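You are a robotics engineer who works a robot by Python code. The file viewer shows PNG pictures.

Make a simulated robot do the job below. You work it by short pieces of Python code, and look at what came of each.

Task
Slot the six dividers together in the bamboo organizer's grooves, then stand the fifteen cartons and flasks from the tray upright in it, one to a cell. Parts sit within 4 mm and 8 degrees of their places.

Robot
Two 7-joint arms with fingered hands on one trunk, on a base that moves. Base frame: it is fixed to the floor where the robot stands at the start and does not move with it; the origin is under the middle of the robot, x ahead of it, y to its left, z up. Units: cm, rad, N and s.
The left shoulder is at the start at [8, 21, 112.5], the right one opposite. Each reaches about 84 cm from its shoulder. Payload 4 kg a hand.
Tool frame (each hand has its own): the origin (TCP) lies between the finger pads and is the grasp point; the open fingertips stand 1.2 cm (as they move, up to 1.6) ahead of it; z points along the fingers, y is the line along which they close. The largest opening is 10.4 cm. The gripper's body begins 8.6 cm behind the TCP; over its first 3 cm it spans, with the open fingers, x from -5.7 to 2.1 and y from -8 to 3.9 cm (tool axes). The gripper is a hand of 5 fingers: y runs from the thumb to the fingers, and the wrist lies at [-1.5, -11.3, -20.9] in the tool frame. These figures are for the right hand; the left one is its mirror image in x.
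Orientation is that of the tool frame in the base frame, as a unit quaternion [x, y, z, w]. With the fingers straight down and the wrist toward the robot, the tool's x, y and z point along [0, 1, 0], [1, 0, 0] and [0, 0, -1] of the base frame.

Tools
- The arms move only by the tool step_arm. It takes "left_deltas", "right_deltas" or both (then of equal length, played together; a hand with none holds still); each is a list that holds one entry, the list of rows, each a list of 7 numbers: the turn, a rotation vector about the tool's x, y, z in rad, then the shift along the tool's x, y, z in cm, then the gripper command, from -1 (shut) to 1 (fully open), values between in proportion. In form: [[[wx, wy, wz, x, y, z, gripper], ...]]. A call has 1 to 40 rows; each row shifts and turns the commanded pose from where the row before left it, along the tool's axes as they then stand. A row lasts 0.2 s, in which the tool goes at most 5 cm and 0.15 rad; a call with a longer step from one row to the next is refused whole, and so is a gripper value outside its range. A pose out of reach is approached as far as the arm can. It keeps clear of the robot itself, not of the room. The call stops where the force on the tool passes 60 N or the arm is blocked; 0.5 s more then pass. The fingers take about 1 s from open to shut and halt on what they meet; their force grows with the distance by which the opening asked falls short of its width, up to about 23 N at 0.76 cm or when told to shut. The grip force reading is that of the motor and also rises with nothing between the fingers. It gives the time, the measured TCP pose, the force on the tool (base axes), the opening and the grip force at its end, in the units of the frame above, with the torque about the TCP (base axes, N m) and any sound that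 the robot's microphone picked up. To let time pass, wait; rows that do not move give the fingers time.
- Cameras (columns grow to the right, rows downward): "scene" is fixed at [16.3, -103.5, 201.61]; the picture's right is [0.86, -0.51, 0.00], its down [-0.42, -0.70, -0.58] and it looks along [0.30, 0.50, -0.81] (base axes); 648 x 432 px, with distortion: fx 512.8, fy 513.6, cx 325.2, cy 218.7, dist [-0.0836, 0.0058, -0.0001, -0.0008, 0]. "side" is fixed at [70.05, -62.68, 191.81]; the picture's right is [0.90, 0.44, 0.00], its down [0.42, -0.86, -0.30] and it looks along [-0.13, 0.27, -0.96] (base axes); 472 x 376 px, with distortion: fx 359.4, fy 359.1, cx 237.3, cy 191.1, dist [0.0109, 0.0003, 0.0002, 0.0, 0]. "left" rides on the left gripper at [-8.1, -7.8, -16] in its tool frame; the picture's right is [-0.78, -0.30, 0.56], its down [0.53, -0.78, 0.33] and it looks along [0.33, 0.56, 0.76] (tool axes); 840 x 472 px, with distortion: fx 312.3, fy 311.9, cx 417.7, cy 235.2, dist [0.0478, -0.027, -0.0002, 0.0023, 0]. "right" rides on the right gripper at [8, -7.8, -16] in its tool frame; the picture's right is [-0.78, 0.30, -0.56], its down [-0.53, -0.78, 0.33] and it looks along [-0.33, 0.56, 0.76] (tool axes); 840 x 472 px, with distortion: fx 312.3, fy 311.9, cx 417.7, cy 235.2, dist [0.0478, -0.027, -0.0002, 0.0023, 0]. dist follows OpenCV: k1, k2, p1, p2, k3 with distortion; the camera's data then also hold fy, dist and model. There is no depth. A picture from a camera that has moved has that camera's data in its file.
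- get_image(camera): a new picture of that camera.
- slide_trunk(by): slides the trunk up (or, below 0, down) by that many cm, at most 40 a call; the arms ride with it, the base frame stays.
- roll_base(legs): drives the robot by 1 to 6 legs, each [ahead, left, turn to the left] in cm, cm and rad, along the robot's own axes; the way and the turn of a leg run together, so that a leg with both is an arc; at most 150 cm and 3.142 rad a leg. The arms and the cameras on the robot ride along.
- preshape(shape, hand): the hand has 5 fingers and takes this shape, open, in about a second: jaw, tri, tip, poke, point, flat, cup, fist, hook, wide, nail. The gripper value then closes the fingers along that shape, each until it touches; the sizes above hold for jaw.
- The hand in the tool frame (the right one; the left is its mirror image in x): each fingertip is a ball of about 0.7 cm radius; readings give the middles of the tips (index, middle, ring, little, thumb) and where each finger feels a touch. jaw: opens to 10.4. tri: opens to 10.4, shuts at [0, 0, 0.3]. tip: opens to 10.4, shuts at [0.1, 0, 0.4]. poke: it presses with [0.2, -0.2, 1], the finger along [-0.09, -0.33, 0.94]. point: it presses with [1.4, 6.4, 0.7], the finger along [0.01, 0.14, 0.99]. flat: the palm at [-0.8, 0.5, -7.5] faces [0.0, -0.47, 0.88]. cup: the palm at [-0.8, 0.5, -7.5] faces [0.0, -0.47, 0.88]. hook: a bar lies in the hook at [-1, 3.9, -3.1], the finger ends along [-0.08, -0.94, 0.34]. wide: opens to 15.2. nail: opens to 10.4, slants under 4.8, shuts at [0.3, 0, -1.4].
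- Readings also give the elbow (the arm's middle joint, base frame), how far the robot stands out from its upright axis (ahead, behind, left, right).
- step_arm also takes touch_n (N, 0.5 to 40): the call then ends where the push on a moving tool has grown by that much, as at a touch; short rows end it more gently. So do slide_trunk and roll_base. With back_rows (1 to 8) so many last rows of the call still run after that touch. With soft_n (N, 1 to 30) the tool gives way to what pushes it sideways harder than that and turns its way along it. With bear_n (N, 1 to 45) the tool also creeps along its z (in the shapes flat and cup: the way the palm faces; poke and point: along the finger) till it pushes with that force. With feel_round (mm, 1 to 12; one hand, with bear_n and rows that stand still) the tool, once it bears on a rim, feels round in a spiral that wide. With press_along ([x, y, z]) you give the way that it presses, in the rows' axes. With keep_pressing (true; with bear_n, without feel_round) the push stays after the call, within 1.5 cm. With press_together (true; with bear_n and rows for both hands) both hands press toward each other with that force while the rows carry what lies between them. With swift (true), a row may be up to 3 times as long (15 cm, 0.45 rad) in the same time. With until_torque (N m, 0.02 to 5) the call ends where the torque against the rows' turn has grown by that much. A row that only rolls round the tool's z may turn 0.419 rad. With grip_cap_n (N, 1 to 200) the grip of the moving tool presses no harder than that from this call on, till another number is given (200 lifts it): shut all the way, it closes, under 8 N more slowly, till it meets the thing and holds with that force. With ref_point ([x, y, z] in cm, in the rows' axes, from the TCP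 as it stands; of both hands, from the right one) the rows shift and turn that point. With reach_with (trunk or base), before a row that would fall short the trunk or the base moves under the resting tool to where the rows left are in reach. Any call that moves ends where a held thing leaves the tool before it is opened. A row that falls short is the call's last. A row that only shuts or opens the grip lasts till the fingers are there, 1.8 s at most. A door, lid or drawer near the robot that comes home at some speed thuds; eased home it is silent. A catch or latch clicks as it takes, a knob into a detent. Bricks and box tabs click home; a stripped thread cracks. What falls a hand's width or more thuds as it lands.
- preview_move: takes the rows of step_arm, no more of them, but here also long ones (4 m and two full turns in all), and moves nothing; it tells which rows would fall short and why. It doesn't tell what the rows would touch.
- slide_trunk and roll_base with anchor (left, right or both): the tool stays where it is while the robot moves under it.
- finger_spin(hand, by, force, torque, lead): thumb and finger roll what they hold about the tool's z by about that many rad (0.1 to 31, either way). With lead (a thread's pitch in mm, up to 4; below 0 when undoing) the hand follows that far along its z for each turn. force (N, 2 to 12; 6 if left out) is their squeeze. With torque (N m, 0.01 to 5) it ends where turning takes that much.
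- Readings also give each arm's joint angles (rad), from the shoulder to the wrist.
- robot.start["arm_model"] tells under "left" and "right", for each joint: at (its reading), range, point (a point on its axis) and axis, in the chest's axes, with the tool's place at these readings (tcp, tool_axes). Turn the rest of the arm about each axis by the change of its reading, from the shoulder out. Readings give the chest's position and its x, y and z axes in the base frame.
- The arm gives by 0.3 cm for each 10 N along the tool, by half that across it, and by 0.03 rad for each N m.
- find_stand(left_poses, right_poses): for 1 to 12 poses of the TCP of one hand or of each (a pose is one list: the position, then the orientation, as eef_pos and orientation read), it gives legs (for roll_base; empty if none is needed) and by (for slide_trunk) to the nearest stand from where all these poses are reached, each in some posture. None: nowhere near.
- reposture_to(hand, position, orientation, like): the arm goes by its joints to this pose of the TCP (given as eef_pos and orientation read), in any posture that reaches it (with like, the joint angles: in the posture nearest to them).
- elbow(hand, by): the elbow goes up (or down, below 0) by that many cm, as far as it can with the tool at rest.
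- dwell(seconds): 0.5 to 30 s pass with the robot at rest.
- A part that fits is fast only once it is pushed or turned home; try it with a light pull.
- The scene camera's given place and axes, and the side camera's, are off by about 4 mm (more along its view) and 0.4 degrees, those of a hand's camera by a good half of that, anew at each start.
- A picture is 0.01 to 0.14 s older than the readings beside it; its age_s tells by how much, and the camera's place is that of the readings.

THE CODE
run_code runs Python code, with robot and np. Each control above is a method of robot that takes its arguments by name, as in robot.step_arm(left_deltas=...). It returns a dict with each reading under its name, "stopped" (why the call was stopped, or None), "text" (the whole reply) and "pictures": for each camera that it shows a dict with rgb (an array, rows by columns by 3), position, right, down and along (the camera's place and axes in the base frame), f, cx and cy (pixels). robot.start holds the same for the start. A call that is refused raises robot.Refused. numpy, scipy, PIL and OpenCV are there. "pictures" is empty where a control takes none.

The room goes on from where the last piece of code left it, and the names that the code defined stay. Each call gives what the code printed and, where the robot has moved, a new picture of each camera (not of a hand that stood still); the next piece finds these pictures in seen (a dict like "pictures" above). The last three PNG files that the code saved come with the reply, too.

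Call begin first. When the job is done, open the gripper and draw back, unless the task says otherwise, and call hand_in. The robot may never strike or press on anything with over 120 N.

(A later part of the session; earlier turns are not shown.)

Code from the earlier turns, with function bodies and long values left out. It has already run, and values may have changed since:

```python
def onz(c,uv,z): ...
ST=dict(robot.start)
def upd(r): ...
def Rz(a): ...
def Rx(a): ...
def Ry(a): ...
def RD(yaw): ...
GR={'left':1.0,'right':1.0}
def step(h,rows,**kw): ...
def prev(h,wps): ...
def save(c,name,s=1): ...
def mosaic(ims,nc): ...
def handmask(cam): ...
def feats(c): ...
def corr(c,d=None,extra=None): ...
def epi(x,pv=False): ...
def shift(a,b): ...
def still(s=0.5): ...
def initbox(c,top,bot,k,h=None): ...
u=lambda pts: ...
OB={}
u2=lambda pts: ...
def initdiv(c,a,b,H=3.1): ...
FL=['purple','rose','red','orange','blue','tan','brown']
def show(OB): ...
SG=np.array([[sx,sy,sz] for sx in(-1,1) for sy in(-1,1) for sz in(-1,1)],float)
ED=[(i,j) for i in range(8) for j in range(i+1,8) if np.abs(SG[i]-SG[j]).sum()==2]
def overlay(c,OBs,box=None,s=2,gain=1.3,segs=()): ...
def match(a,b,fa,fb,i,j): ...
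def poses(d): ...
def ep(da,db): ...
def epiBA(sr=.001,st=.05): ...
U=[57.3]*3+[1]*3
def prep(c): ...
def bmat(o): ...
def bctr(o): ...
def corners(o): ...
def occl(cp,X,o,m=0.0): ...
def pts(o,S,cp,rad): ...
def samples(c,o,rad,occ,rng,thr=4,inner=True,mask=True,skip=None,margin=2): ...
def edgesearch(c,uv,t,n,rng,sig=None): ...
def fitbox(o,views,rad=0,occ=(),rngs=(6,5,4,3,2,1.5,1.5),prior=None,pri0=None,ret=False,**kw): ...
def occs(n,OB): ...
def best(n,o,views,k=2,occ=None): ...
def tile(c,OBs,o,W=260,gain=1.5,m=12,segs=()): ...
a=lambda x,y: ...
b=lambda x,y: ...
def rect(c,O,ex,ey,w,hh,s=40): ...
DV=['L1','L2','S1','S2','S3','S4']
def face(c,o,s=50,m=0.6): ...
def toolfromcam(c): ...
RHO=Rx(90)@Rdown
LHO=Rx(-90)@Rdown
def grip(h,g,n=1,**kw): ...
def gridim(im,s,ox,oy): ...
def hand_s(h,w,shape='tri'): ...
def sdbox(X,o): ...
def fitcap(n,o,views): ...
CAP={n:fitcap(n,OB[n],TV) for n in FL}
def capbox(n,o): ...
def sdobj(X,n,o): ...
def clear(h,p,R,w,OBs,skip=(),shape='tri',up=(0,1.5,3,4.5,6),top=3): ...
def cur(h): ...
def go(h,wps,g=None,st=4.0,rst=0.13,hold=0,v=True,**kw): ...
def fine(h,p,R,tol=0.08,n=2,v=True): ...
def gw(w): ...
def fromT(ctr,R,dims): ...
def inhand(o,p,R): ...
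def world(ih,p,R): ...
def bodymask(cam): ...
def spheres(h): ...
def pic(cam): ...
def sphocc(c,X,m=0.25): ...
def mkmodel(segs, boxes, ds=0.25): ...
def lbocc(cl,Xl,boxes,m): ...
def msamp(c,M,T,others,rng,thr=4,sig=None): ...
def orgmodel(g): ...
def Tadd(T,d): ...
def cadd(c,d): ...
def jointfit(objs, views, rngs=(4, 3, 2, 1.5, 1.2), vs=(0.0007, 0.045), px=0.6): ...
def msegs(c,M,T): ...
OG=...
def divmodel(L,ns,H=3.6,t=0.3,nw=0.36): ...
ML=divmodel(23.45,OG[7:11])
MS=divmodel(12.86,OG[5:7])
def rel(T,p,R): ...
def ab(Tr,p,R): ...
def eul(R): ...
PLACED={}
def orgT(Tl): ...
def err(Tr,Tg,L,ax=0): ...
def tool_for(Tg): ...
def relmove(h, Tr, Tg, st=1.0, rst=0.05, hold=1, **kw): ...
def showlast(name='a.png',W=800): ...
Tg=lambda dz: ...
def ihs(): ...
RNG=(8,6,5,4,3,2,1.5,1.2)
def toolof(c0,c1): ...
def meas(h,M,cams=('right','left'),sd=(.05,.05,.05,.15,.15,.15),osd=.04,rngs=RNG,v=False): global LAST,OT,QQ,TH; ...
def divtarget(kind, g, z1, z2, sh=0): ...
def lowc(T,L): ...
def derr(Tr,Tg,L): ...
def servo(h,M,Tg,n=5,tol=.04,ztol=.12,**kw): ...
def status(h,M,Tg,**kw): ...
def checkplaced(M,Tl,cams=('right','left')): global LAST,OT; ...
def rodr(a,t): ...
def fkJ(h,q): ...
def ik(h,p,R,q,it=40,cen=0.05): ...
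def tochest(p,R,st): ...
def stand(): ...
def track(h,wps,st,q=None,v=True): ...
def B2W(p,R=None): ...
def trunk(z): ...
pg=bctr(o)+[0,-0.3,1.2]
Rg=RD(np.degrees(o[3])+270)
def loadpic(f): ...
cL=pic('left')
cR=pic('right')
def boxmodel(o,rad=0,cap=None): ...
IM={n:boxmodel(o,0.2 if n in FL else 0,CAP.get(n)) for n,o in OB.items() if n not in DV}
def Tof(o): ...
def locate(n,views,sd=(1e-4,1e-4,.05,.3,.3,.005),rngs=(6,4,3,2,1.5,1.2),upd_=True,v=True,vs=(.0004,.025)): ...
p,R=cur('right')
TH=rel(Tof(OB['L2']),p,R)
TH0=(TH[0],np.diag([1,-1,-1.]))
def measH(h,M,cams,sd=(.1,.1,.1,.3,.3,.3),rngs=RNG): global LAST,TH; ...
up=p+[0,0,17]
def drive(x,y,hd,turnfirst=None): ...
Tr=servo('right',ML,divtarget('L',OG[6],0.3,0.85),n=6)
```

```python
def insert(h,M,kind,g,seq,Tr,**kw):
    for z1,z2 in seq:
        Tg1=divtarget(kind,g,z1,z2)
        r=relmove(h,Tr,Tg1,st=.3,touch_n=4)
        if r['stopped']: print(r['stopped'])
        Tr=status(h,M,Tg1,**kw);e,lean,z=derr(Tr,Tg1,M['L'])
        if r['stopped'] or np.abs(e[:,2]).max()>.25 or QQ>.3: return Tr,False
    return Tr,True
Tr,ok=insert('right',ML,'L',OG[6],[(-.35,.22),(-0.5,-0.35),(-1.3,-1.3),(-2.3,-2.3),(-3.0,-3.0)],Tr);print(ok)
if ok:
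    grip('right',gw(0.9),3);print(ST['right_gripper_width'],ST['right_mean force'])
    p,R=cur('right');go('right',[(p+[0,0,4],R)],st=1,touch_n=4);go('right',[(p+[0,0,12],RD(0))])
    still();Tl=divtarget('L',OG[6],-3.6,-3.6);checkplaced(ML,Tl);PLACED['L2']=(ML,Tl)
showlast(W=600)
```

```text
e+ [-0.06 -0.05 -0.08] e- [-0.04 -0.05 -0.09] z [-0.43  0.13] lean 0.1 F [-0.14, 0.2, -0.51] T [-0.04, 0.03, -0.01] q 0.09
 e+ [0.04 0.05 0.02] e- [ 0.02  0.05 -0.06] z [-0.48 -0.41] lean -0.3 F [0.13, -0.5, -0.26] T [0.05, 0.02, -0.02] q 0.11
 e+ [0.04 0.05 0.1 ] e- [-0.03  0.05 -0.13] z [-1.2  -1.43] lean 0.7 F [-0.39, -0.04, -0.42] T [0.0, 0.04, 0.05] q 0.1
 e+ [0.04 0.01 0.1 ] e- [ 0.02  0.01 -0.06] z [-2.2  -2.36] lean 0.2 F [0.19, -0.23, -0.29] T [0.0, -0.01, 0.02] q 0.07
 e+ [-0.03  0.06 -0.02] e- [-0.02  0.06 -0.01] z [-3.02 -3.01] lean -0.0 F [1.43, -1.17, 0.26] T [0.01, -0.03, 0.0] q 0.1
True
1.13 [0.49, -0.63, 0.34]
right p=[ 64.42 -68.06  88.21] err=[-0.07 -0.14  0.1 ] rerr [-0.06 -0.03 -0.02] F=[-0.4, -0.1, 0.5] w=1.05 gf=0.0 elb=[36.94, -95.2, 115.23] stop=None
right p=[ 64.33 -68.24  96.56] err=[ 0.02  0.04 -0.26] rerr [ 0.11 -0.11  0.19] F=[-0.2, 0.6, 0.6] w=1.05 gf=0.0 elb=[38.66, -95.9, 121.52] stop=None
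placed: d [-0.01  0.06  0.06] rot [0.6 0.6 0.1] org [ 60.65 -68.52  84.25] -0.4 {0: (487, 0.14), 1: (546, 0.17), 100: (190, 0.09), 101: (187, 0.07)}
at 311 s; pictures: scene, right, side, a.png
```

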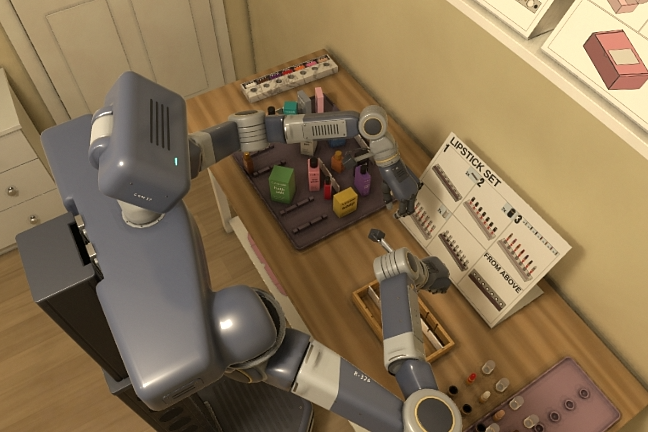

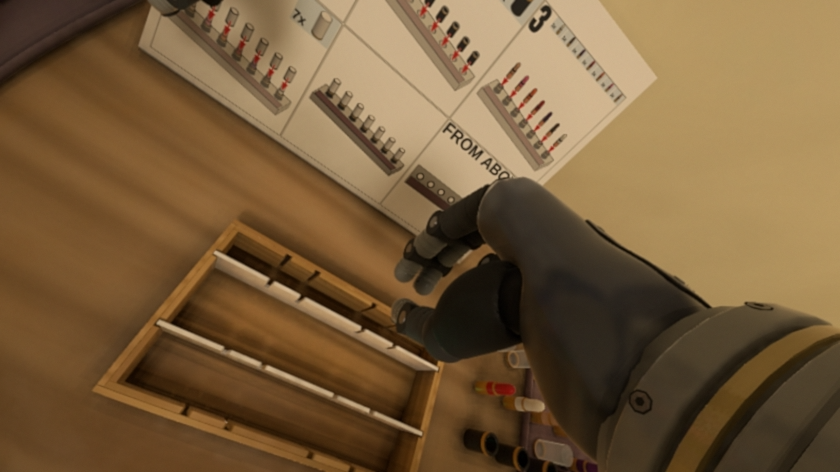

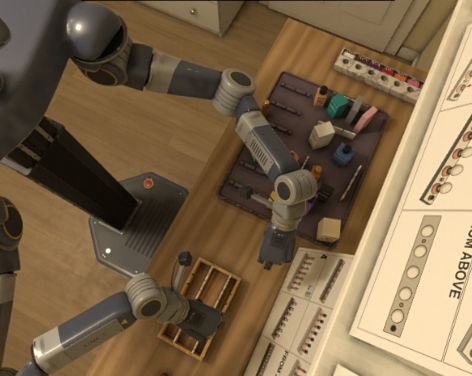

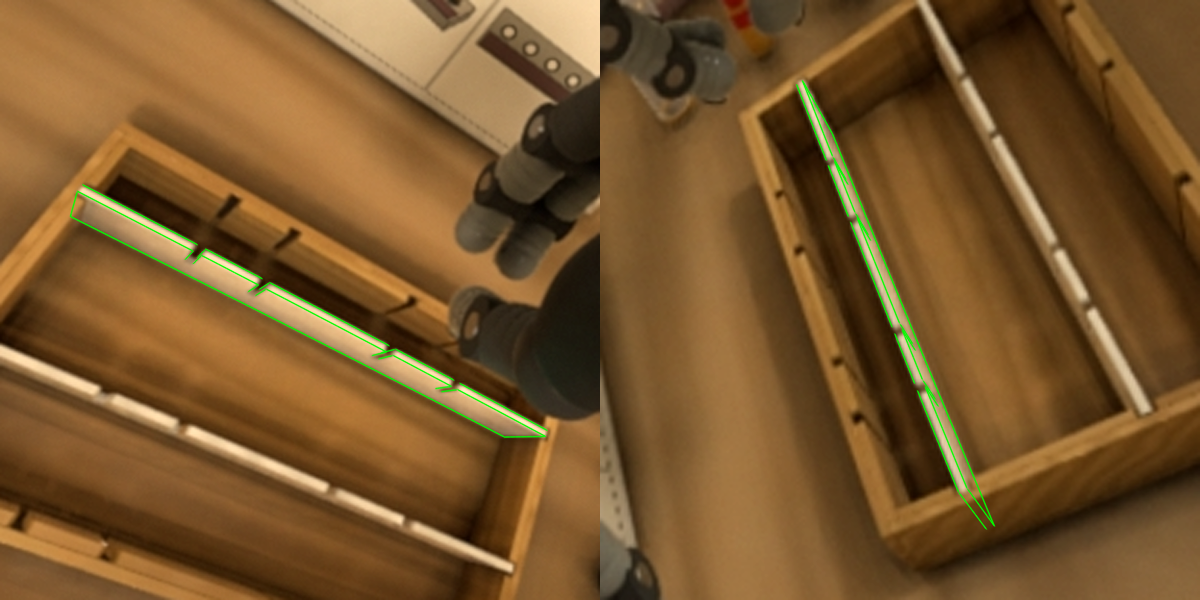

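```python
def divgrip(n,fl,s,lean=0,pitch=0,depth=0.6):
    o=OB[n];ex=bmat(o)[:,0];yaw=(np.degrees(o[3])-90+fl+180)%360-180   # fl=0: tool x along the narrow end
    R=RD(yaw)@Ry(pitch)@Rx(lean)
    return bctr(o)+ex*s+[0,0,1.8-depth-.35]-R@[0,0,.35],R,yaw
for n in ['S1','S2','S3','S4']:
    for h in('left','right'):
        for fl in(0,180):
            yaw=divgrip(n,fl,0)[2]
            if abs(yaw)>120 or (h=='left' and yaw>45) or (h=='right' and yaw<-45): continue
            rs=[]
            for s in (-5,-4,-3.5,-.5,0,.5,1,1.5,2,2.3,5.1):
                for lean in(-15,-8,0,8,15):
                    for pitch in(-20,0,20):
                        p,R,_=divgrip(n,fl,s,lean,pitch);c_=clear(h,p,R,1.2,OB,(n,));rs.append((min(c_[0][0],1.5)-abs(lean)*.01-abs(pitch)*.005,s,lean,pitch,c_))
            rs.sort(key=lambda r:-r[0]);print(n,h,'fl',fl,'yaw',round(yaw),rs[0][1:],rs[1][1:])
st=(13.5,-50,0,127);C=np.array([56,-50,108.])
for a in(0,90,-90):
    print('left roll',a);track('left',[(C+[0,15,0],RD(-45)),(C+[0,8,0],Ry(a)@LHO),(C+[0,1,0],Ry(a)@LHO)],st)
    print('right roll',a);track('right',[(C+[0,-15,0],RD(45)),(C+[0,-8,0],Ry(a)@RHO),(C+[0,-1,0],Ry(a)@RHO)],st)
```

```text
S1 left fl 0 yaw -4 (-3.5, 15, 0, [(0.08, 'red'), (0.38, 'purple'), (0.4, 'orange')]) (-0.5, 8, 20, [(0.01, 'orange'), (0.31, 'red'), (0.61, 'rose')])
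S1 right fl 0 yaw -4 (-3.5, 8, 0, [(0.42, 'rose'), (0.64, 'red'), (0.96, 'purple')]) (5.1, -8, -20, [(0.4, 'orange'), (0.47, 'rose'), (0.98, 'white')])
S2 left fl 180 yaw -6 (-0.5, 0, 0, [(3.08, 'blue'), (5.81, 'black'), (6.09, 'orange')]) (0, 0, 0, [(3.15, 'blue'), (5.31, 'black'), (5.92, 'orange')])
S2 right fl 180 yaw -6 (-0.5, 0, 0, [(2.6, 'blue'), (4.02, 'black'), (6.82, 'orange')]) (0, 0, 0, [(3.06, 'blue'), (3.69, 'black'), (6.57, 'orange')])
S3 left fl 180 yaw -87 (-4, 15, 0, [(0.7, 'blue'), (1.13, 'pinkbox'), (1.27, 'grey')]) (-3.5, 8, 0, [(0.61, 'grey'), (1.04, 'blue'), (1.41, 'pinkbox')])
S3 right fl 0 yaw 93 (5.1, 8, -20, [(1.09, 'teal'), (1.09, 'white'), (1.92, 'tan')]) (5.1, 0, -20, [(0.79, 'white'), (1.54, 'teal'), (2.64, 'tan')])
S4 left fl 180 yaw -90 (-5, -15, -20, [(0.26, 'grey'), (0.44, 'pinkbox'), (5.28, 'teal')]) (-5, -8, -20, [(-0.07, 'pinkbox'), (0.2, 'grey'), (5.11, 'teal')])
S4 right fl 0 yaw 90 (0.5, 15, 0, [(0.91, 'teal'), (1.06, 'grey'), (4.76, 'pinkbox')]) (-5, 15, 20, [(1.0, 'pinkbox'), (1.09, 'grey'), (6.11, 'teal')])
left roll 0
  err 0.00 margin 0.51 q [ 1.08  1.28 -1.3   2.05  1.35 -1.3   0.12] elbow [ 33.  -3. 118.]
  err 0.00 margin 0.52 q [ 1.17 -0.11 -0.78  1.89  1.43 -1.34  0.25] elbow [ 18. -33.  97.]
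  err 0.00 margin 0.64 q [ 0.97 -0.19 -0.82  1.93  1.32 -1.13  0.25] elbow [ 16. -34.  98.]
right roll 0
  err 0.00 margin 0.52 q [ 1.13  1.48 -1.44  2.05  1.47 -1.09  0.14] elbow [ 32. -99. 124.]
  err 0.00 margin 0.45 q [ 1.18 -0.11 -0.78  1.89  1.44 -1.35  0.25] elbow [ 18. -67.  97.]
  err 0.00 margin 0.64 q [ 0.97 -0.19 -0.81  1.93  1.32 -1.14  0.25] elbow [ 16. -66.  98.]
left roll 90
  err 0.00 margin 0.51 q [ 1.08  1.28 -1.3   2.05  1.35 -1.3   0.12] elbow [ 33.  -3. 118.]
  err 0.00 margin 0.60 q [ 1.15  1.09 -1.47  1.78  1.9  -1.26  2.08] elbow [ 30.  -4. 113.]
  err 0.00 margin 0.75 q [ 0.96  1.12 -1.52  1.81  1.83 -1.07  2.25] elbow [ 35.  -6. 114.]
right roll 90
  err 0.00 margin 0.52 q [ 1.13  1.48 -1.44  2.05  1.47 -1.09  0.14] elbow [ 32. -99. 124.]
  err 0.00 margin 0.60 q [ 1.15  1.09 -1.47  1.78  1.91 -1.26  2.07] elbow [ 30. -96. 113.]
  err 0.00 margin 0.75 q [ 0.97  1.12 -1.51  1.81  1.83 -1.08  2.24] elbow [ 35. -94. 114.]
left roll -90
  err 0.00 margin 0.51 q [ 1.08  1.28 -1.3   2.05  1.35 -1.3   0.12] elbow [ 33.  -3. 118.]
  err 0.00 margin 0.29 q [ 0.56  0.32 -0.49  1.18  2.36 -1.72 -1.59] elbow [ 27. -24.  98.]
  err 0.00 margin 0.34 q [ 0.16  0.26 -0.18  1.21  2.26 -1.62 -1.66] elbow [ 27. -28.  98.]
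right roll -90
  err 0.00 margin 0.52 q [ 1.13  1.48 -1.44  2.05  1.47 -1.09  0.14] elbow [ 32. -99. 124.]
  err 0.00 margin 0.28 q [ 0.57  0.32 -0.5   1.17  2.36 -1.73 -1.59] elbow [ 27. -76.  98.]
  err 0.00 margin 0.33 q [ 0.17  0.27 -0.19  1.21  2.27 -1.62 -1.65] elbow [ 27. -72.  98.]
at 311 s; pictures: none, as the robot has not moved
```

```python
c=corr(loadpic('395_left.json'));print('leg foot',onz(c,[(612,270),(622,268)],0),'shelf edge at z=0/10/20',[onz(c,(800,268),z).round(0) for z in(0,10,20)])
def parkL(): go('left',[B2W((36,30,112),RD(-10))],v=False)
def parkR(): go('right',[B2W((36,-30,112),RD(10))],v=False)
go('left',[((64,-40,108),RD(-60))],v=False);parkL()
go('right',[((58,-68,104),RD(0))],v=False)
pg,Rg,yaw=divgrip('S2',180,-0.5)
for st in[(13,-5,25,122),(13,0,20,120)]:
    track('right',[(pg+[-10,0,18],Rg),(pg+[0,0,12],Rg),(pg,Rg)],st)
drive(13,-5,25);trunk(122)
prev('right',[(pg+[-10,0,18],Rg),(pg+[0,0,12],Rg),(pg,Rg)])
```

```text
leg foot [[47.2   37.192  0.   ]
 [48.196 34.236  0.   ]] shelf edge at z=0/10/20 [array([51., -8.,  0.]), array([49., -5., 10.]), array([46., -3., 20.])]
  err 0.00 margin 0.52 q [ 1.12  1.54 -1.54  1.73  0.96 -1.35  1.2 ] elbow [ 51. -41. 121.]
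  err 0.00 margin 0.71 q [ 0.93  1.38 -1.52  1.26  0.86 -1.16  0.97] elbow [ 54. -36. 116.]
  err 0.00 margin 0.92 q [ 0.89  1.11 -1.53  1.1   0.61 -0.98  0.98] elbow [ 52. -34. 109.]
  err 0.00 margin 0.53 q [ 1.12  1.56 -1.47  1.69  1.01 -1.33  1.06] elbow [ 48. -39. 119.]
  err 0.00 margin 0.69 q [ 0.9   1.41 -1.47  1.22  0.92 -1.15  0.85] elbow [ 52. -34. 115.]
  err 0.00 margin 0.89 q [ 0.87  1.15 -1.5   1.08  0.69 -0.96  0.86] elbow [ 50. -32. 108.]
drive None [ 12.87   -4.75   24.981 125.27 ]
trunk None 122.25
every row is in reach
right fingertips at the last pose, as now bent (base frame): [[87.1, -13.2, 83.1], [86.9, -14.9, 83.1], [85.0, -16.3, 89.0], [84.8, -17.4, 89.7], [84.7, -13.8, 83.3]]
at 321 s; pictures: scene, right, left, side
```

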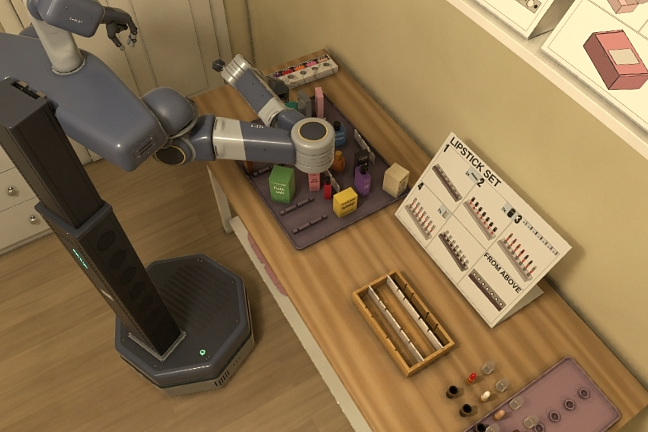

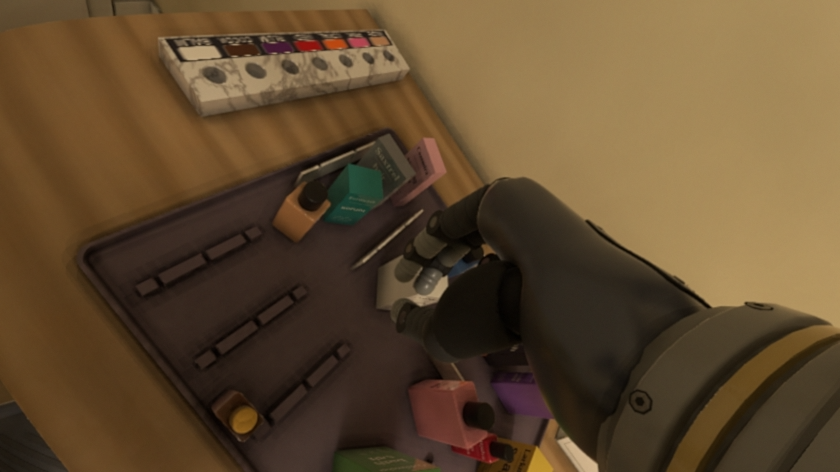

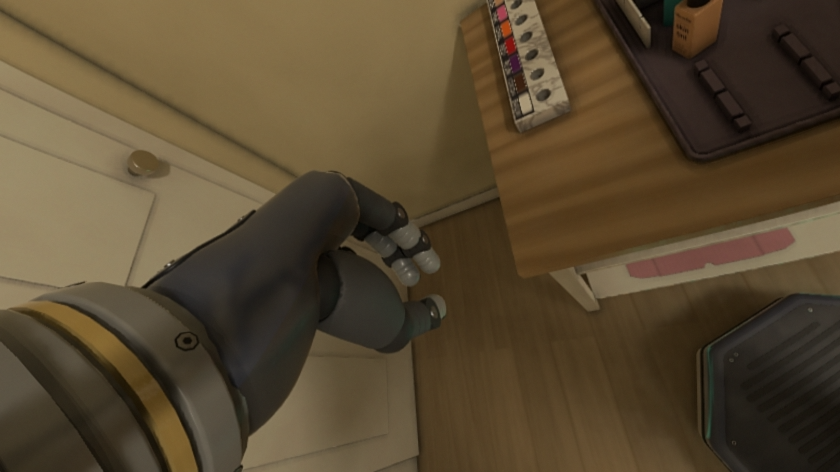

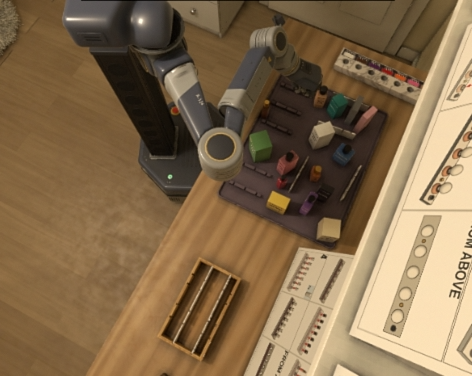

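```python
def near(p,r=12): return [k for k,o in OB.items() if np.hypot(o[0]-p[0],o[1]-p[1])<r]
def recheck(h,names,tol=.3):
    c=pic(h);bad=[]
    for k in names:
        r=locate(k,[c],upd_=False,v=False)
        if r is None: continue
        d,N,q=r
        if (np.abs(d[:2]).max()>tol or q>.45) and N>25: bad.append((k,d.round(2),N,q))
    print('  recheck',names,'suspect:',bad);return bad
def approach(h,n,gf,w=1.3,hs=(13,3.2),via=()):
    pg,Rg=gf()[:2]
    go(h,list(via)+[(pg+[0,0,hs[0]],Rg)],g=gw(w));still();recheck(h,near(pg))
    locate(n,[pic(h)]);pg,Rg=gf()[:2];print('  clear',clear(h,pg,Rg,w,OB,(n,)))
    go(h,[(pg+[0,0,hs[1]],Rg)],st=1.2,v=False);fine(h,pg+[0,0,hs[1]],Rg,tol=.12,n=1);recheck(h,near(pg));locate(n,[pic(h)])
    c=pic(h);x0=100 if h=='right' else 220;save(overlay(c,OB,(x0,60,x0+520,472),1.8),'a.png')
for s in(-3,-3.4,-3.8,4.8): print(s,clear('right',*divgrip('S2',180,s)[:2],1.3,OB,('S2',)))
gf=lambda:divgrip('S2',180,-3.4)
approach('right','S2',gf,via=[(pg+[-10,0,18],Rg)])
```

```text
-3 [(0.48, 'blue'), (5.93, 'black'), (7.65, 'orange')]
-3.4 [(0.24, 'blue'), (6.27, 'black'), (7.8, 'orange')]
-3.8 [(0.1, 'blue'), (6.61, 'black'), (7.97, 'orange')]
4.8 [(2.33, 'black'), (4.25, 'cream'), (5.21, 'orange')]
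right p=[ 86.29 -11.06  96.56] err=[-0.12  0.09 -0.05] rerr [ 0.06 -0.32  0.08] F=[0.5, -1.4, 0.1] w=1.07 gf=0.1 elb=[55.57, -34.61, 119.04] stop=None
  recheck ['blue', 'S2'] suspect: []
  S2: moved [-0.09  0.09  0.   -0.04] n=133 q=0.26
  clear [(0.13, 'blue'), (6.32, 'black'), (7.8, 'orange')]
fine right [ 86.13 -11.    86.7 ] err [-0.04  0.12  0.01] [ 0.04 -0.01  0.05]
  recheck ['blue', 'S2'] suspect: []
  S2: moved [ 0.01 -0.05  0.   -0.44] n=44 q=0.15
at 326 s; pictures: scene, right, side, a.png
```

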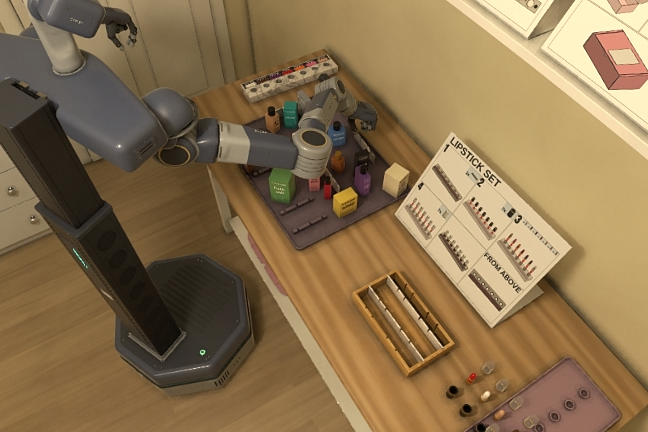

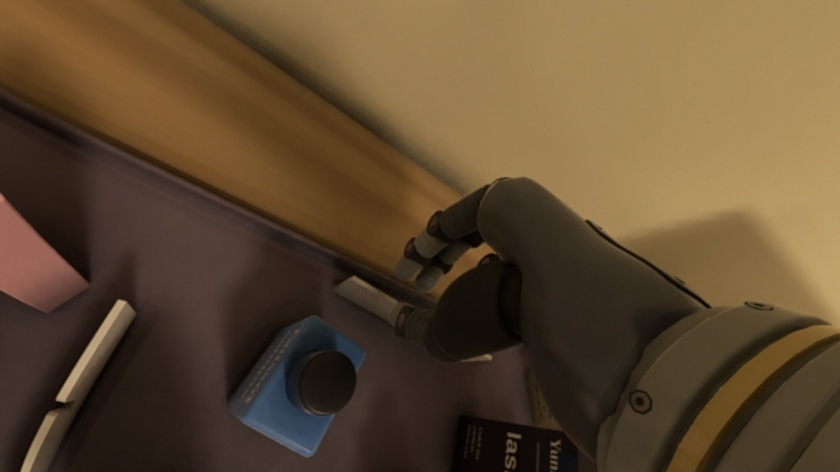

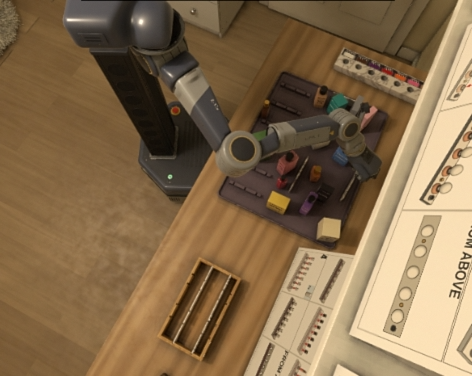

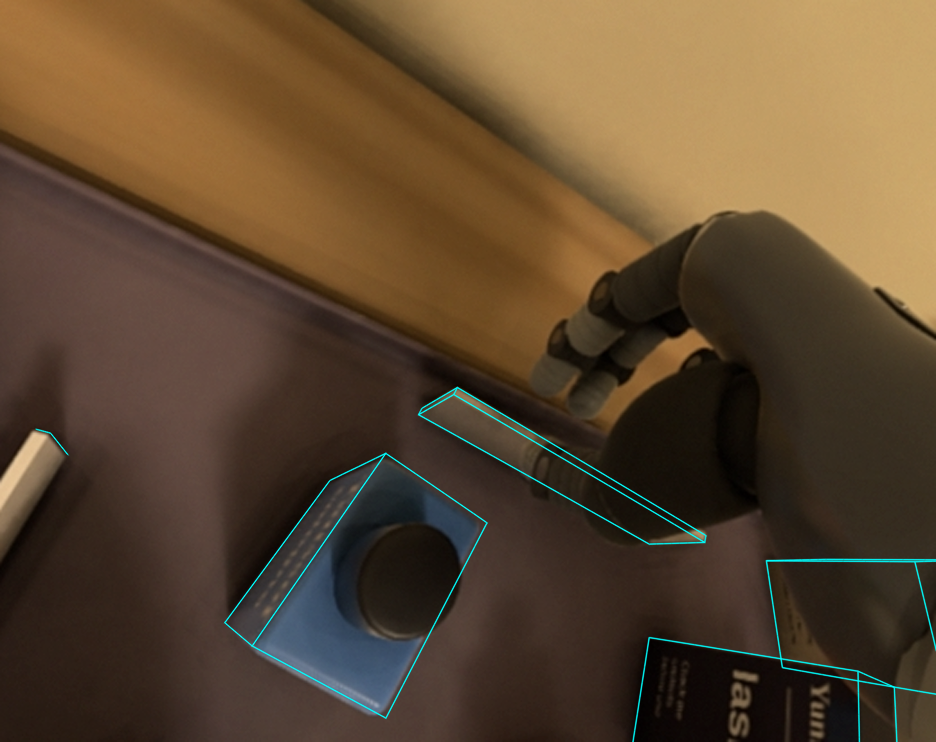

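```python
gf=lambda:divgrip('S2',180,5.0)
pg,Rg,_=gf();print(clear('right',pg,Rg,1.3,OB,('S2',)))
grip('right',gw(1.5),2)
go('right',[(pg+[0,0,3.2],Rg)],st=1.5,v=False);still();recheck('right',near(pg));locate('S2',[pic('right')])
def descend(h,n,gf,ymid=True):
    pg,Rg=gf()[:2];ft=np.array(ST[h+'_fingertips']);off=((ft[0,1]+ft[1,1])/2+ft[4,1])/2 if ST[h+'_shape']=='tri' else (ft[0,1]+ft[4,1])/2
    p,R=cur(h);go(h,[(np.r_[pg[:2],p[2]-.3],Rg)],v=False,hold=1)
    r=go(h,[(pg,Rg)],st=0.6,touch_n=3,v=False);fine(h,pg,Rg,tol=.1,n=1)
    print('  tips',ft[[0,1,4]].ravel(),'stop',r['stopped']);return locate(n,[pic(h)],upd_=False)
descend('right','S2',gf)
c=pic('right');save(overlay(c,OB,(200,150,560,450),2.4),'a.png')
```

```text
[(2.19, 'black'), (4.09, 'cream'), (5.1, 'orange')]
  recheck ['black', 'purple', 'orange', 'S2'] suspect: []
  S2: moved [ 0.04 -0.03  0.    0.3 ] n=126 q=0.21
fine right [ 85.23 -19.32  83.62] err [ 0.07 -0.01 -0.11] [ 0.5   0.19 -0.07]
  tips [ 0.81  1.38  0.4  -0.82  1.27  0.43  0.06 -1.58  0.39] stop None
  S2: moved [-0.08  0.07  0.    0.11] n=124 q=0.25
at 332 s; pictures: scene, right, side, a.png
```

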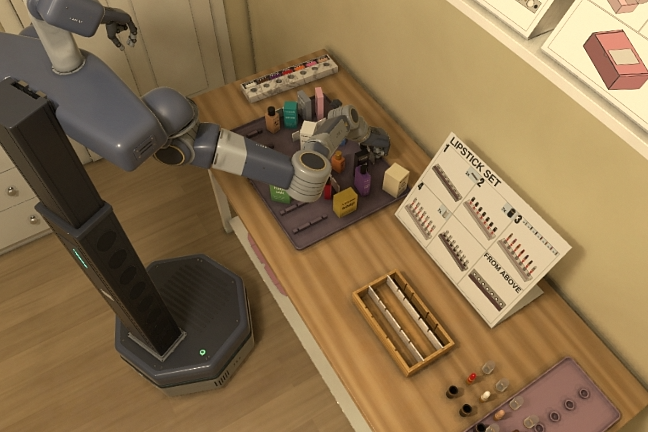

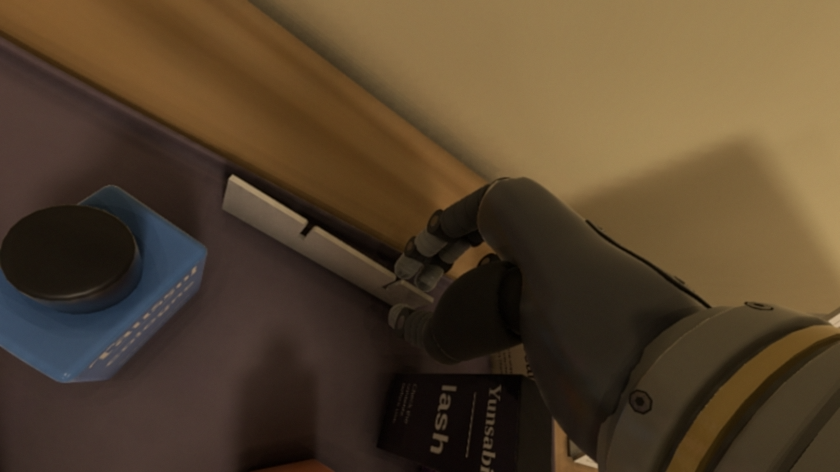

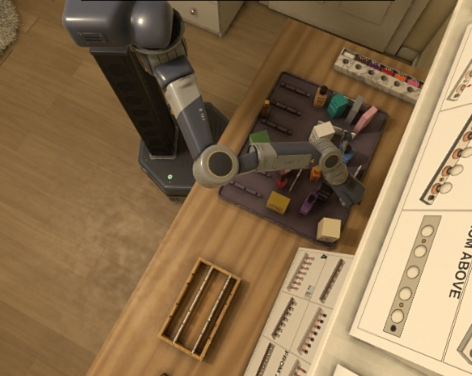

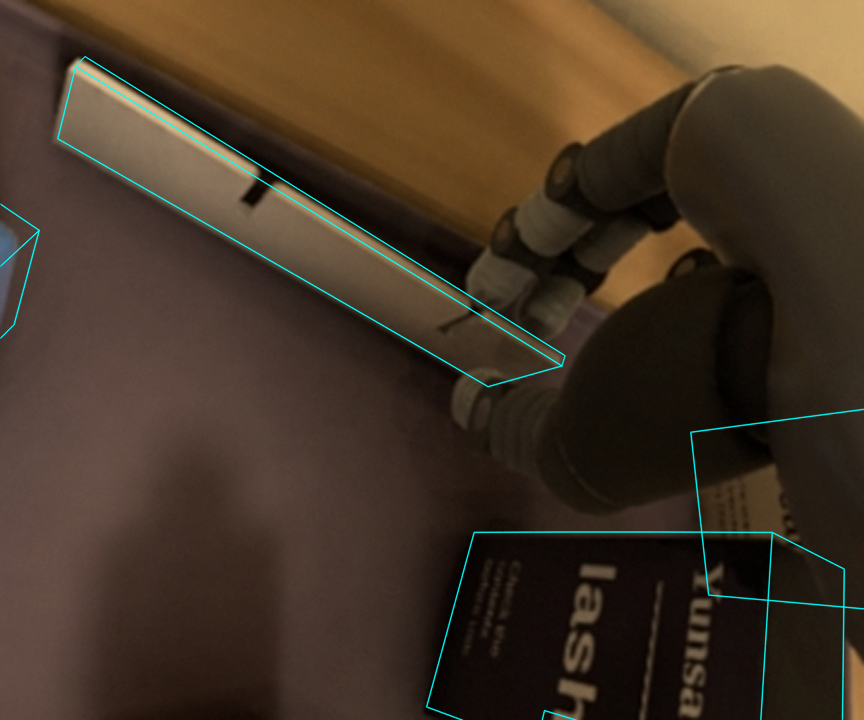

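```python
def take(h,n,cap=12,lift=16):
    global TH,TH0
    p,R=cur(h);TH=rel(Tof(OB[n]),p,R);TH0=TH
    grip(h,-1,4,grip_cap_n=cap);print('  grip',np.array(ST[h+'_fingertips'])[[0,1,4]].ravel(),ST[h+'_gripper_width'],ST[h+'_grip_force'],ST.get(h+'_touch'))
    r=go(h,[(p+[0,0,1.5],R)],st=0.5,v=False);still();measH(h,IM[n],(h,),rngs=(12,10)+RNG)
    return p,R
p,R=take('right','S2');showlast(W=600)
```

```text
grip [ 0.96  0.53  0.43 -0.92  0.64  0.39 -0.01 -0.68  0.19] 0.01 11.1 [[0.91, -0.01, 0.3], [-0.84, 0.07, 0.22], None, None, [0.06, -0.19, 0.3]]
in hand [ 5.04 -0.46  1.19] [ 5.4 -0.9 -3.2] {0: (117, 0.09)} [0.32 0.16 0.15 0.05 0.05 0.06]
at 336 s; pictures: scene, right, side, a.png
```

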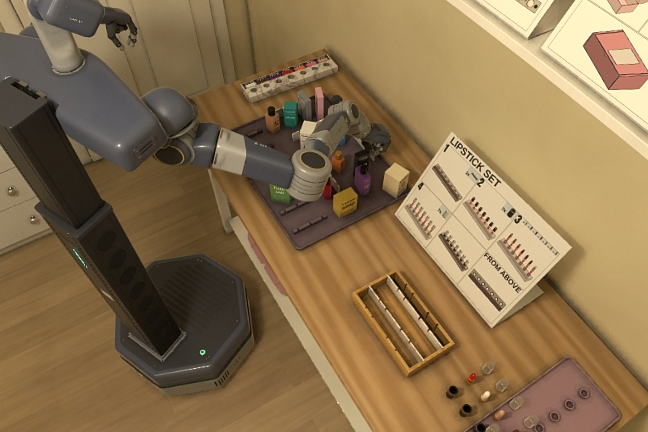

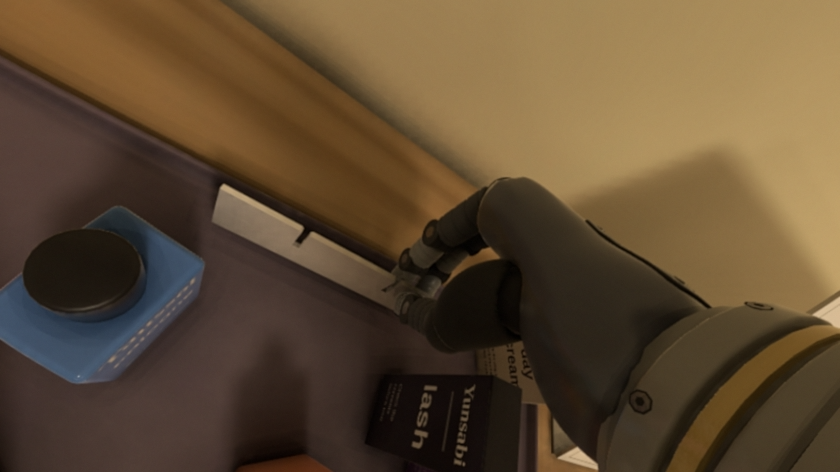

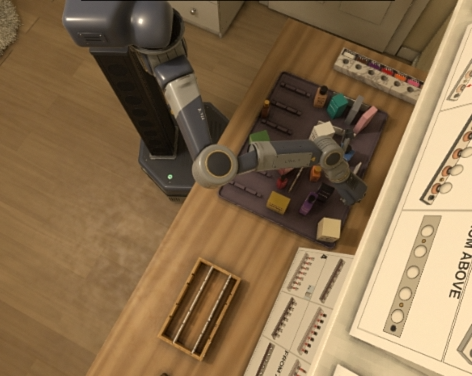

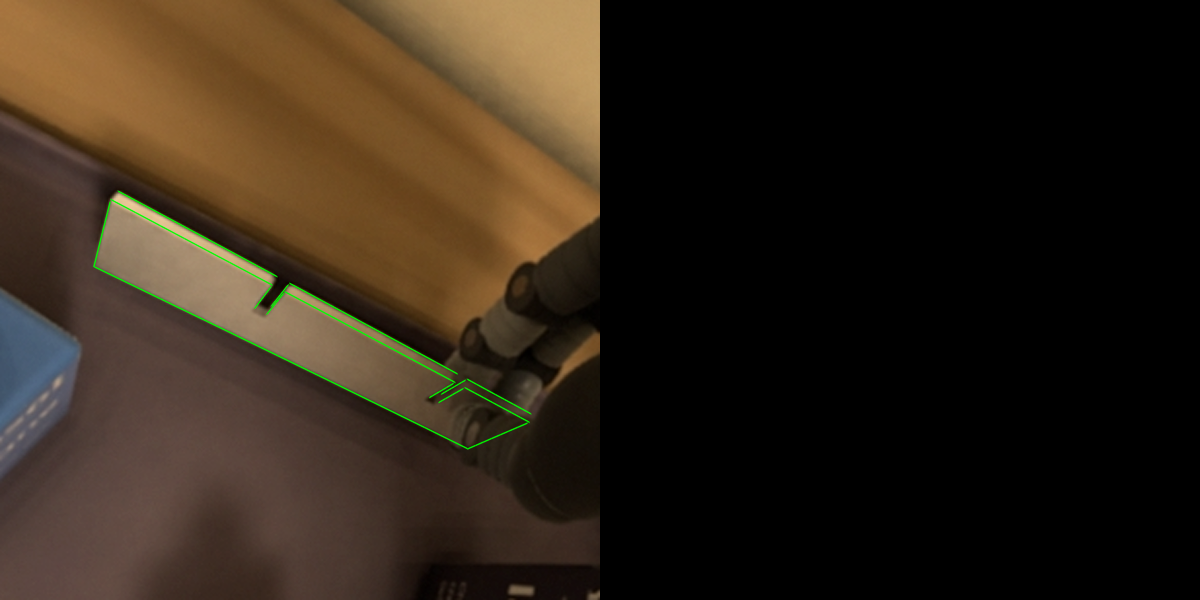

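```python
go('right',[(p+[0,0,15],R)],st=2,v=False);del OB['S2']
go('right',[B2W((44,-15,106),RD(0))],v=False)
trunk(128);drive(13.5,-56,0)
C=np.array([56,-50,106.])
def recv_pose(T,back=0):
    R=T[1].copy();return T[0]+R@[0.8,0,-1.2-back],R
# standard handover: divider's local x down, local z to -y
Td=(C,np.array([[0,1,0],[0,0,-1],[-1,0,0.]]))
def give_pose(Td): R=Td[1]@TH[1].T;return Td[0]-R@TH[0],R
pr,Rr=give_pose(Td);print(pr,eul(Rr@RHO.T),eul(Td[1]@LHO.T))
go('right',[(pr+[0,-6,4],Rx(45)@RD(0)),(pr,Rr)],rst=.1)
pl,Rl=recv_pose(Td,10)
go('left',[(pl+[0,4,4],Rx(-45)@RD(0)),(pl,Rl)],g=gw(2.0))
still();measH('right',MS,('right','left'));showlast(W=600)
```

```text
trunk None 128.1
drive None [ 13.5   -56.14    0.229 128.11 ]
[ 56.074 -51.175 100.938] [ 0.45   3.067 -5.666] [-0.  0.  0.]
right p=[ 55.97 -51.08 100.98] err=[ 0.1  -0.09 -0.04] rerr [ 0.03 -0.12  0.3 ] F=[-0.8, -0.5, 0.0] w=0.01 gf=11.6 elb=[23.13, -93.38, 103.2] stop=None
left p=[ 56.01 -38.99 105.2 ] err=[-0.01  0.19  0.  ] rerr [ 0.15 -0.03 -0.15] F=[0.9, -0.2, 0.2] w=2.13 gf=0.0 elb=[19.51, -34.43, 97.96] stop=None
in hand [ 5.   -0.57  1.27] [ 4.1  0.2 -5.3] {0: (117, 0.11), 1: (97, 0.15)} [0.18 0.09 0.14 0.04 0.05 0.04]
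at 354 s; pictures: scene, right, left, side, a.png
```

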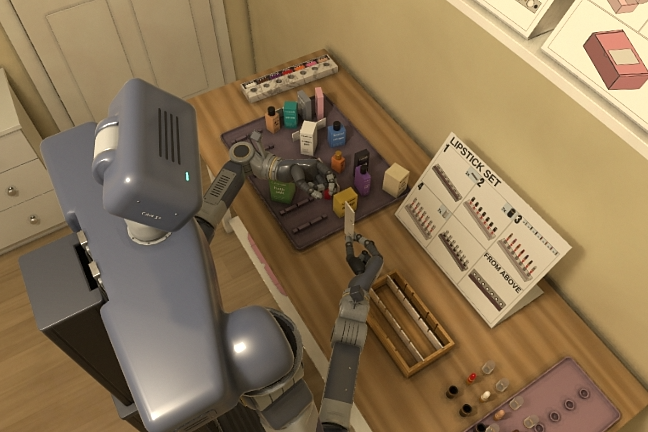

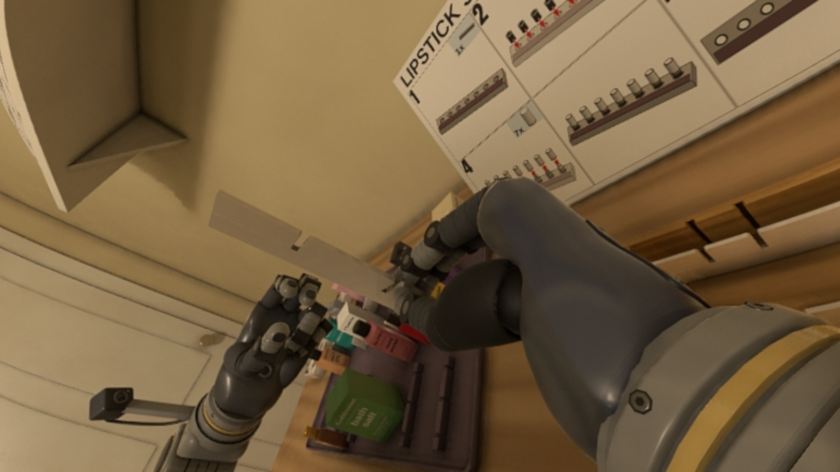

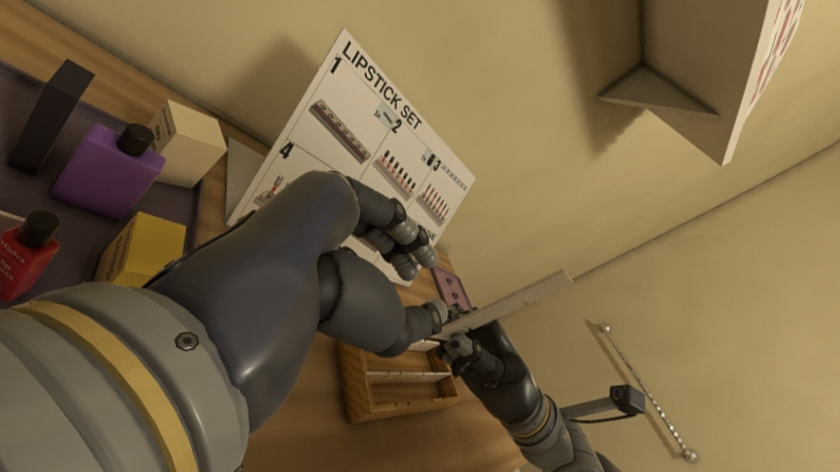

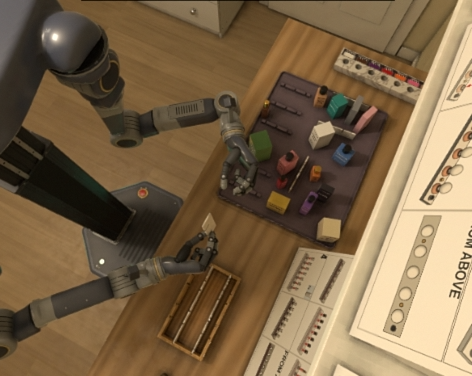

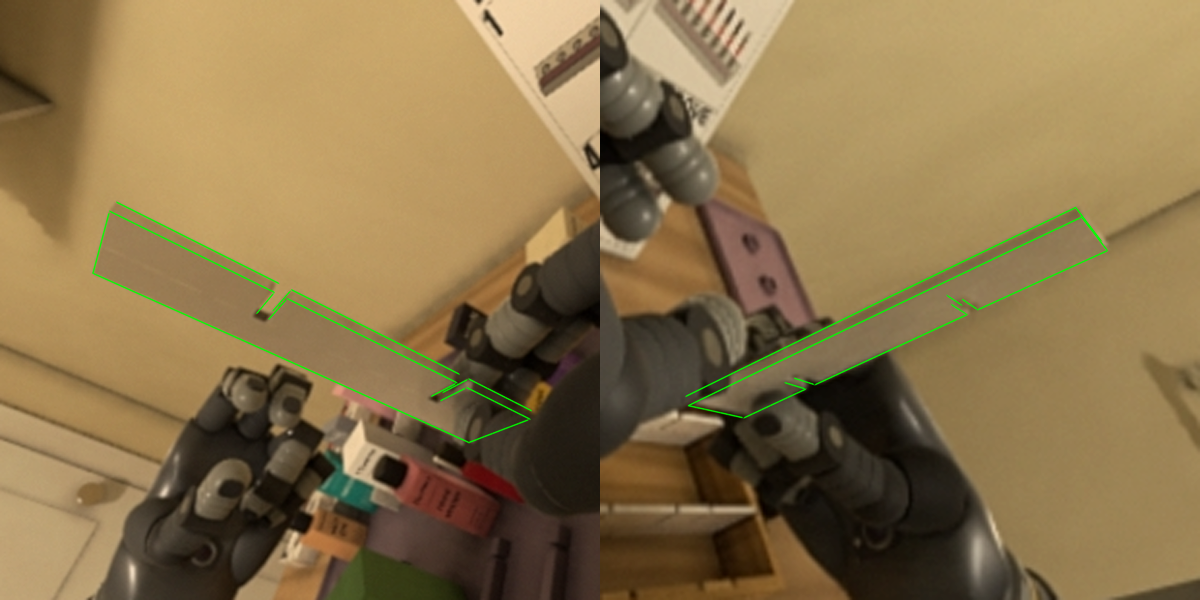

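```python
def recv_approach(giver,recv):
    for back,st_ in((3.5,2),(0,0.7)):
        Tw=LAST[1][1];pl,Rl=recv_pose(Tw,back)
        r=go(recv,[(pl,Rl)],st=st_,v=False,**({'touch_n':4} if back==0 else {}));still()
        if r['stopped']: print(r['stopped'])
        measH(giver,MS,(giver,recv),sd=(.03,.03,.03,.15,.15,.15))
    Tw=LAST[1][1];cs=LAST[0];c=pic(recv);pt,Rt=toolof(c,cs[1]);Tr=rel(Tw,pt,Rt)
    print('  divider in receiver',Tr[0].round(2),eul(Tr[1]).round(1),'want',[-.8,0,1.2]);return Tr
Trc=recv_approach('right','left');showlast(W=600);print(ST['left_fingertips'])
```

```text
in hand [ 5.   -0.58  1.28] [ 4.6 -0.1 -5.2] {0: (118, 0.2), 1: (81, 0.16)} [0.18 0.09 0.15 0.03 0.05 0.03]
in hand [ 4.95 -0.44  1.32] [ 4.5 -1.5 -3.2] {0: (115, 0.22), 1: (78, 0.15)} [0.16 0.09 0.16 0.04 0.05 0.03]
  divider in receiver [-0.77  0.19  1.23] [ 0.  -1.5 -1.7] want [-0.8, 0, 1.2]
[[-0.79, 1.73, 0.38], [0.85, 1.73, 0.44], [2.52, -0.76, -5.52], [3.64, -0.86, -6.3], [0.02, -1.85, 0.36]]
at 358 s; pictures: scene, left, side, a.png
```

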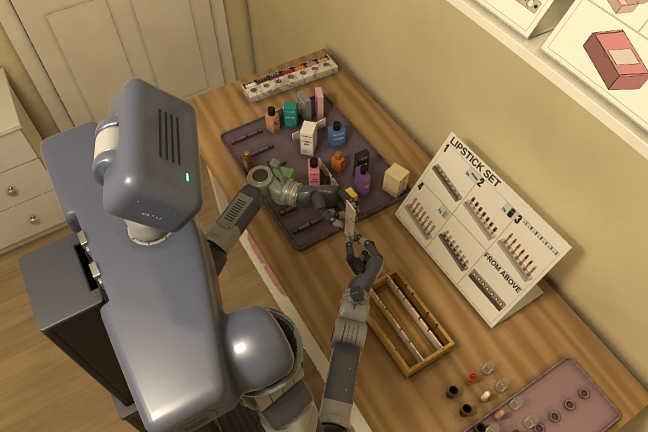

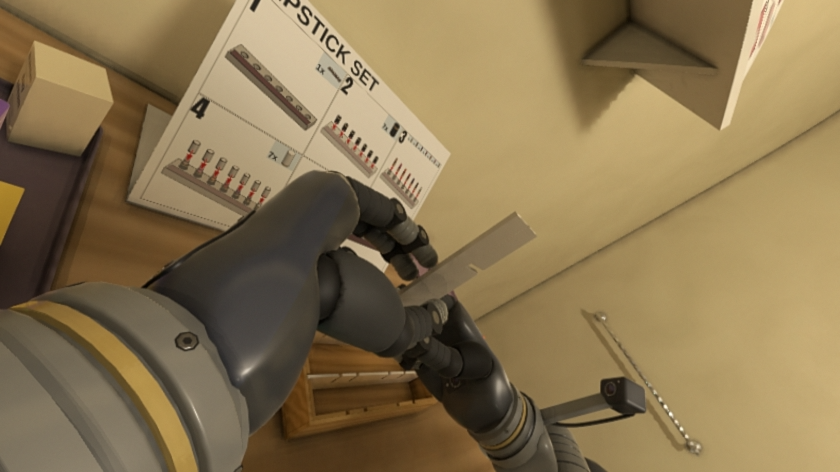

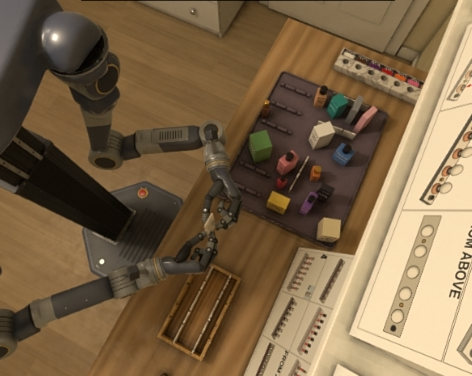

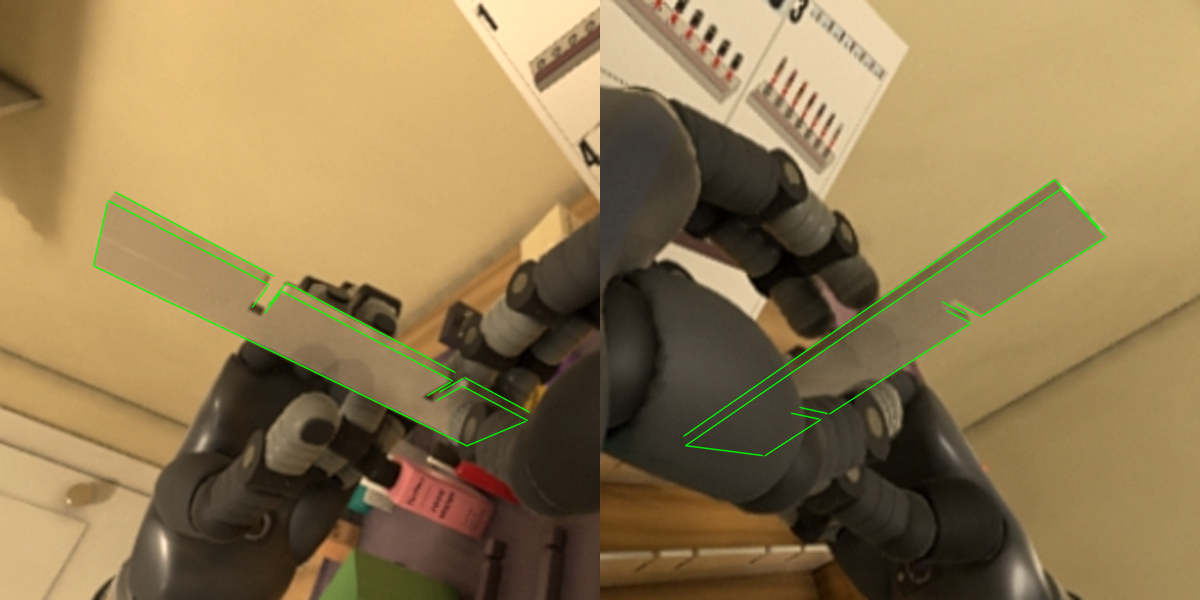

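```python
def swap(giver,recv,Trc):
    global TH,TH0
    dy=float(np.clip(Trc[0][1]+.8*Trc[1][1,0]+0.08,-.5,.5))
    step(recv,[[0,0,0,0,dy,0,GR[recv]],[0,0,0,0,0,0,GR[recv]]])
    grip(recv,-1,4,grip_cap_n=12);t=ST.get(recv+'_touch')
    print('  grip',np.array(ST[recv+'_fingertips'])[[0,1,4]].ravel(),ST[recv+'_grip_force'],t,ST[recv+'_mean force'])
    if not t or any(t[k] is None for k in(0,1,4)): print('not all tips touch');return False
    grip(giver,gw(2.2),3);print('  giver',ST[giver+'_gripper_width'],ST.get(giver+'_touch'))
    step(giver,[[0,0,0,0,0,-1,GR[giver]]]*3+[[0,0,0,0,0,-2.5,GR[giver]]]*2);still()
    TH=(Trc[0]-[0,dy,0],Trc[1]);TH0=(TH[0],np.eye(3));measH(recv,MS,(recv,giver),rngs=(10,)+RNG);return True
swap('right','left',Trc);showlast(W=600)
```

```text
grip [-0.74  0.55  0.28  0.91  0.57  0.44 -0.03 -0.7   0.22] 12.2 [[-0.83, 0.05, 0.33], [0.88, 0.11, 0.26], None, None, [0.01, -0.16, 0.21]] [-0.03, -0.2, -0.03]
  giver 2.09 [[0.95, -0.03, 0.39], [-0.79, 0.1, 0.24], None, None, [0.02, -0.18, 0.3]]
in hand [-0.74 -0.07  1.08] [ 2.7 -1.5 -2.4] {0: (77, 0.14), 1: (109, 0.16)} [0.21 0.1  0.2  0.04 0.06 0.04]
at 365 s; pictures: scene, right, left, side, a.png
```

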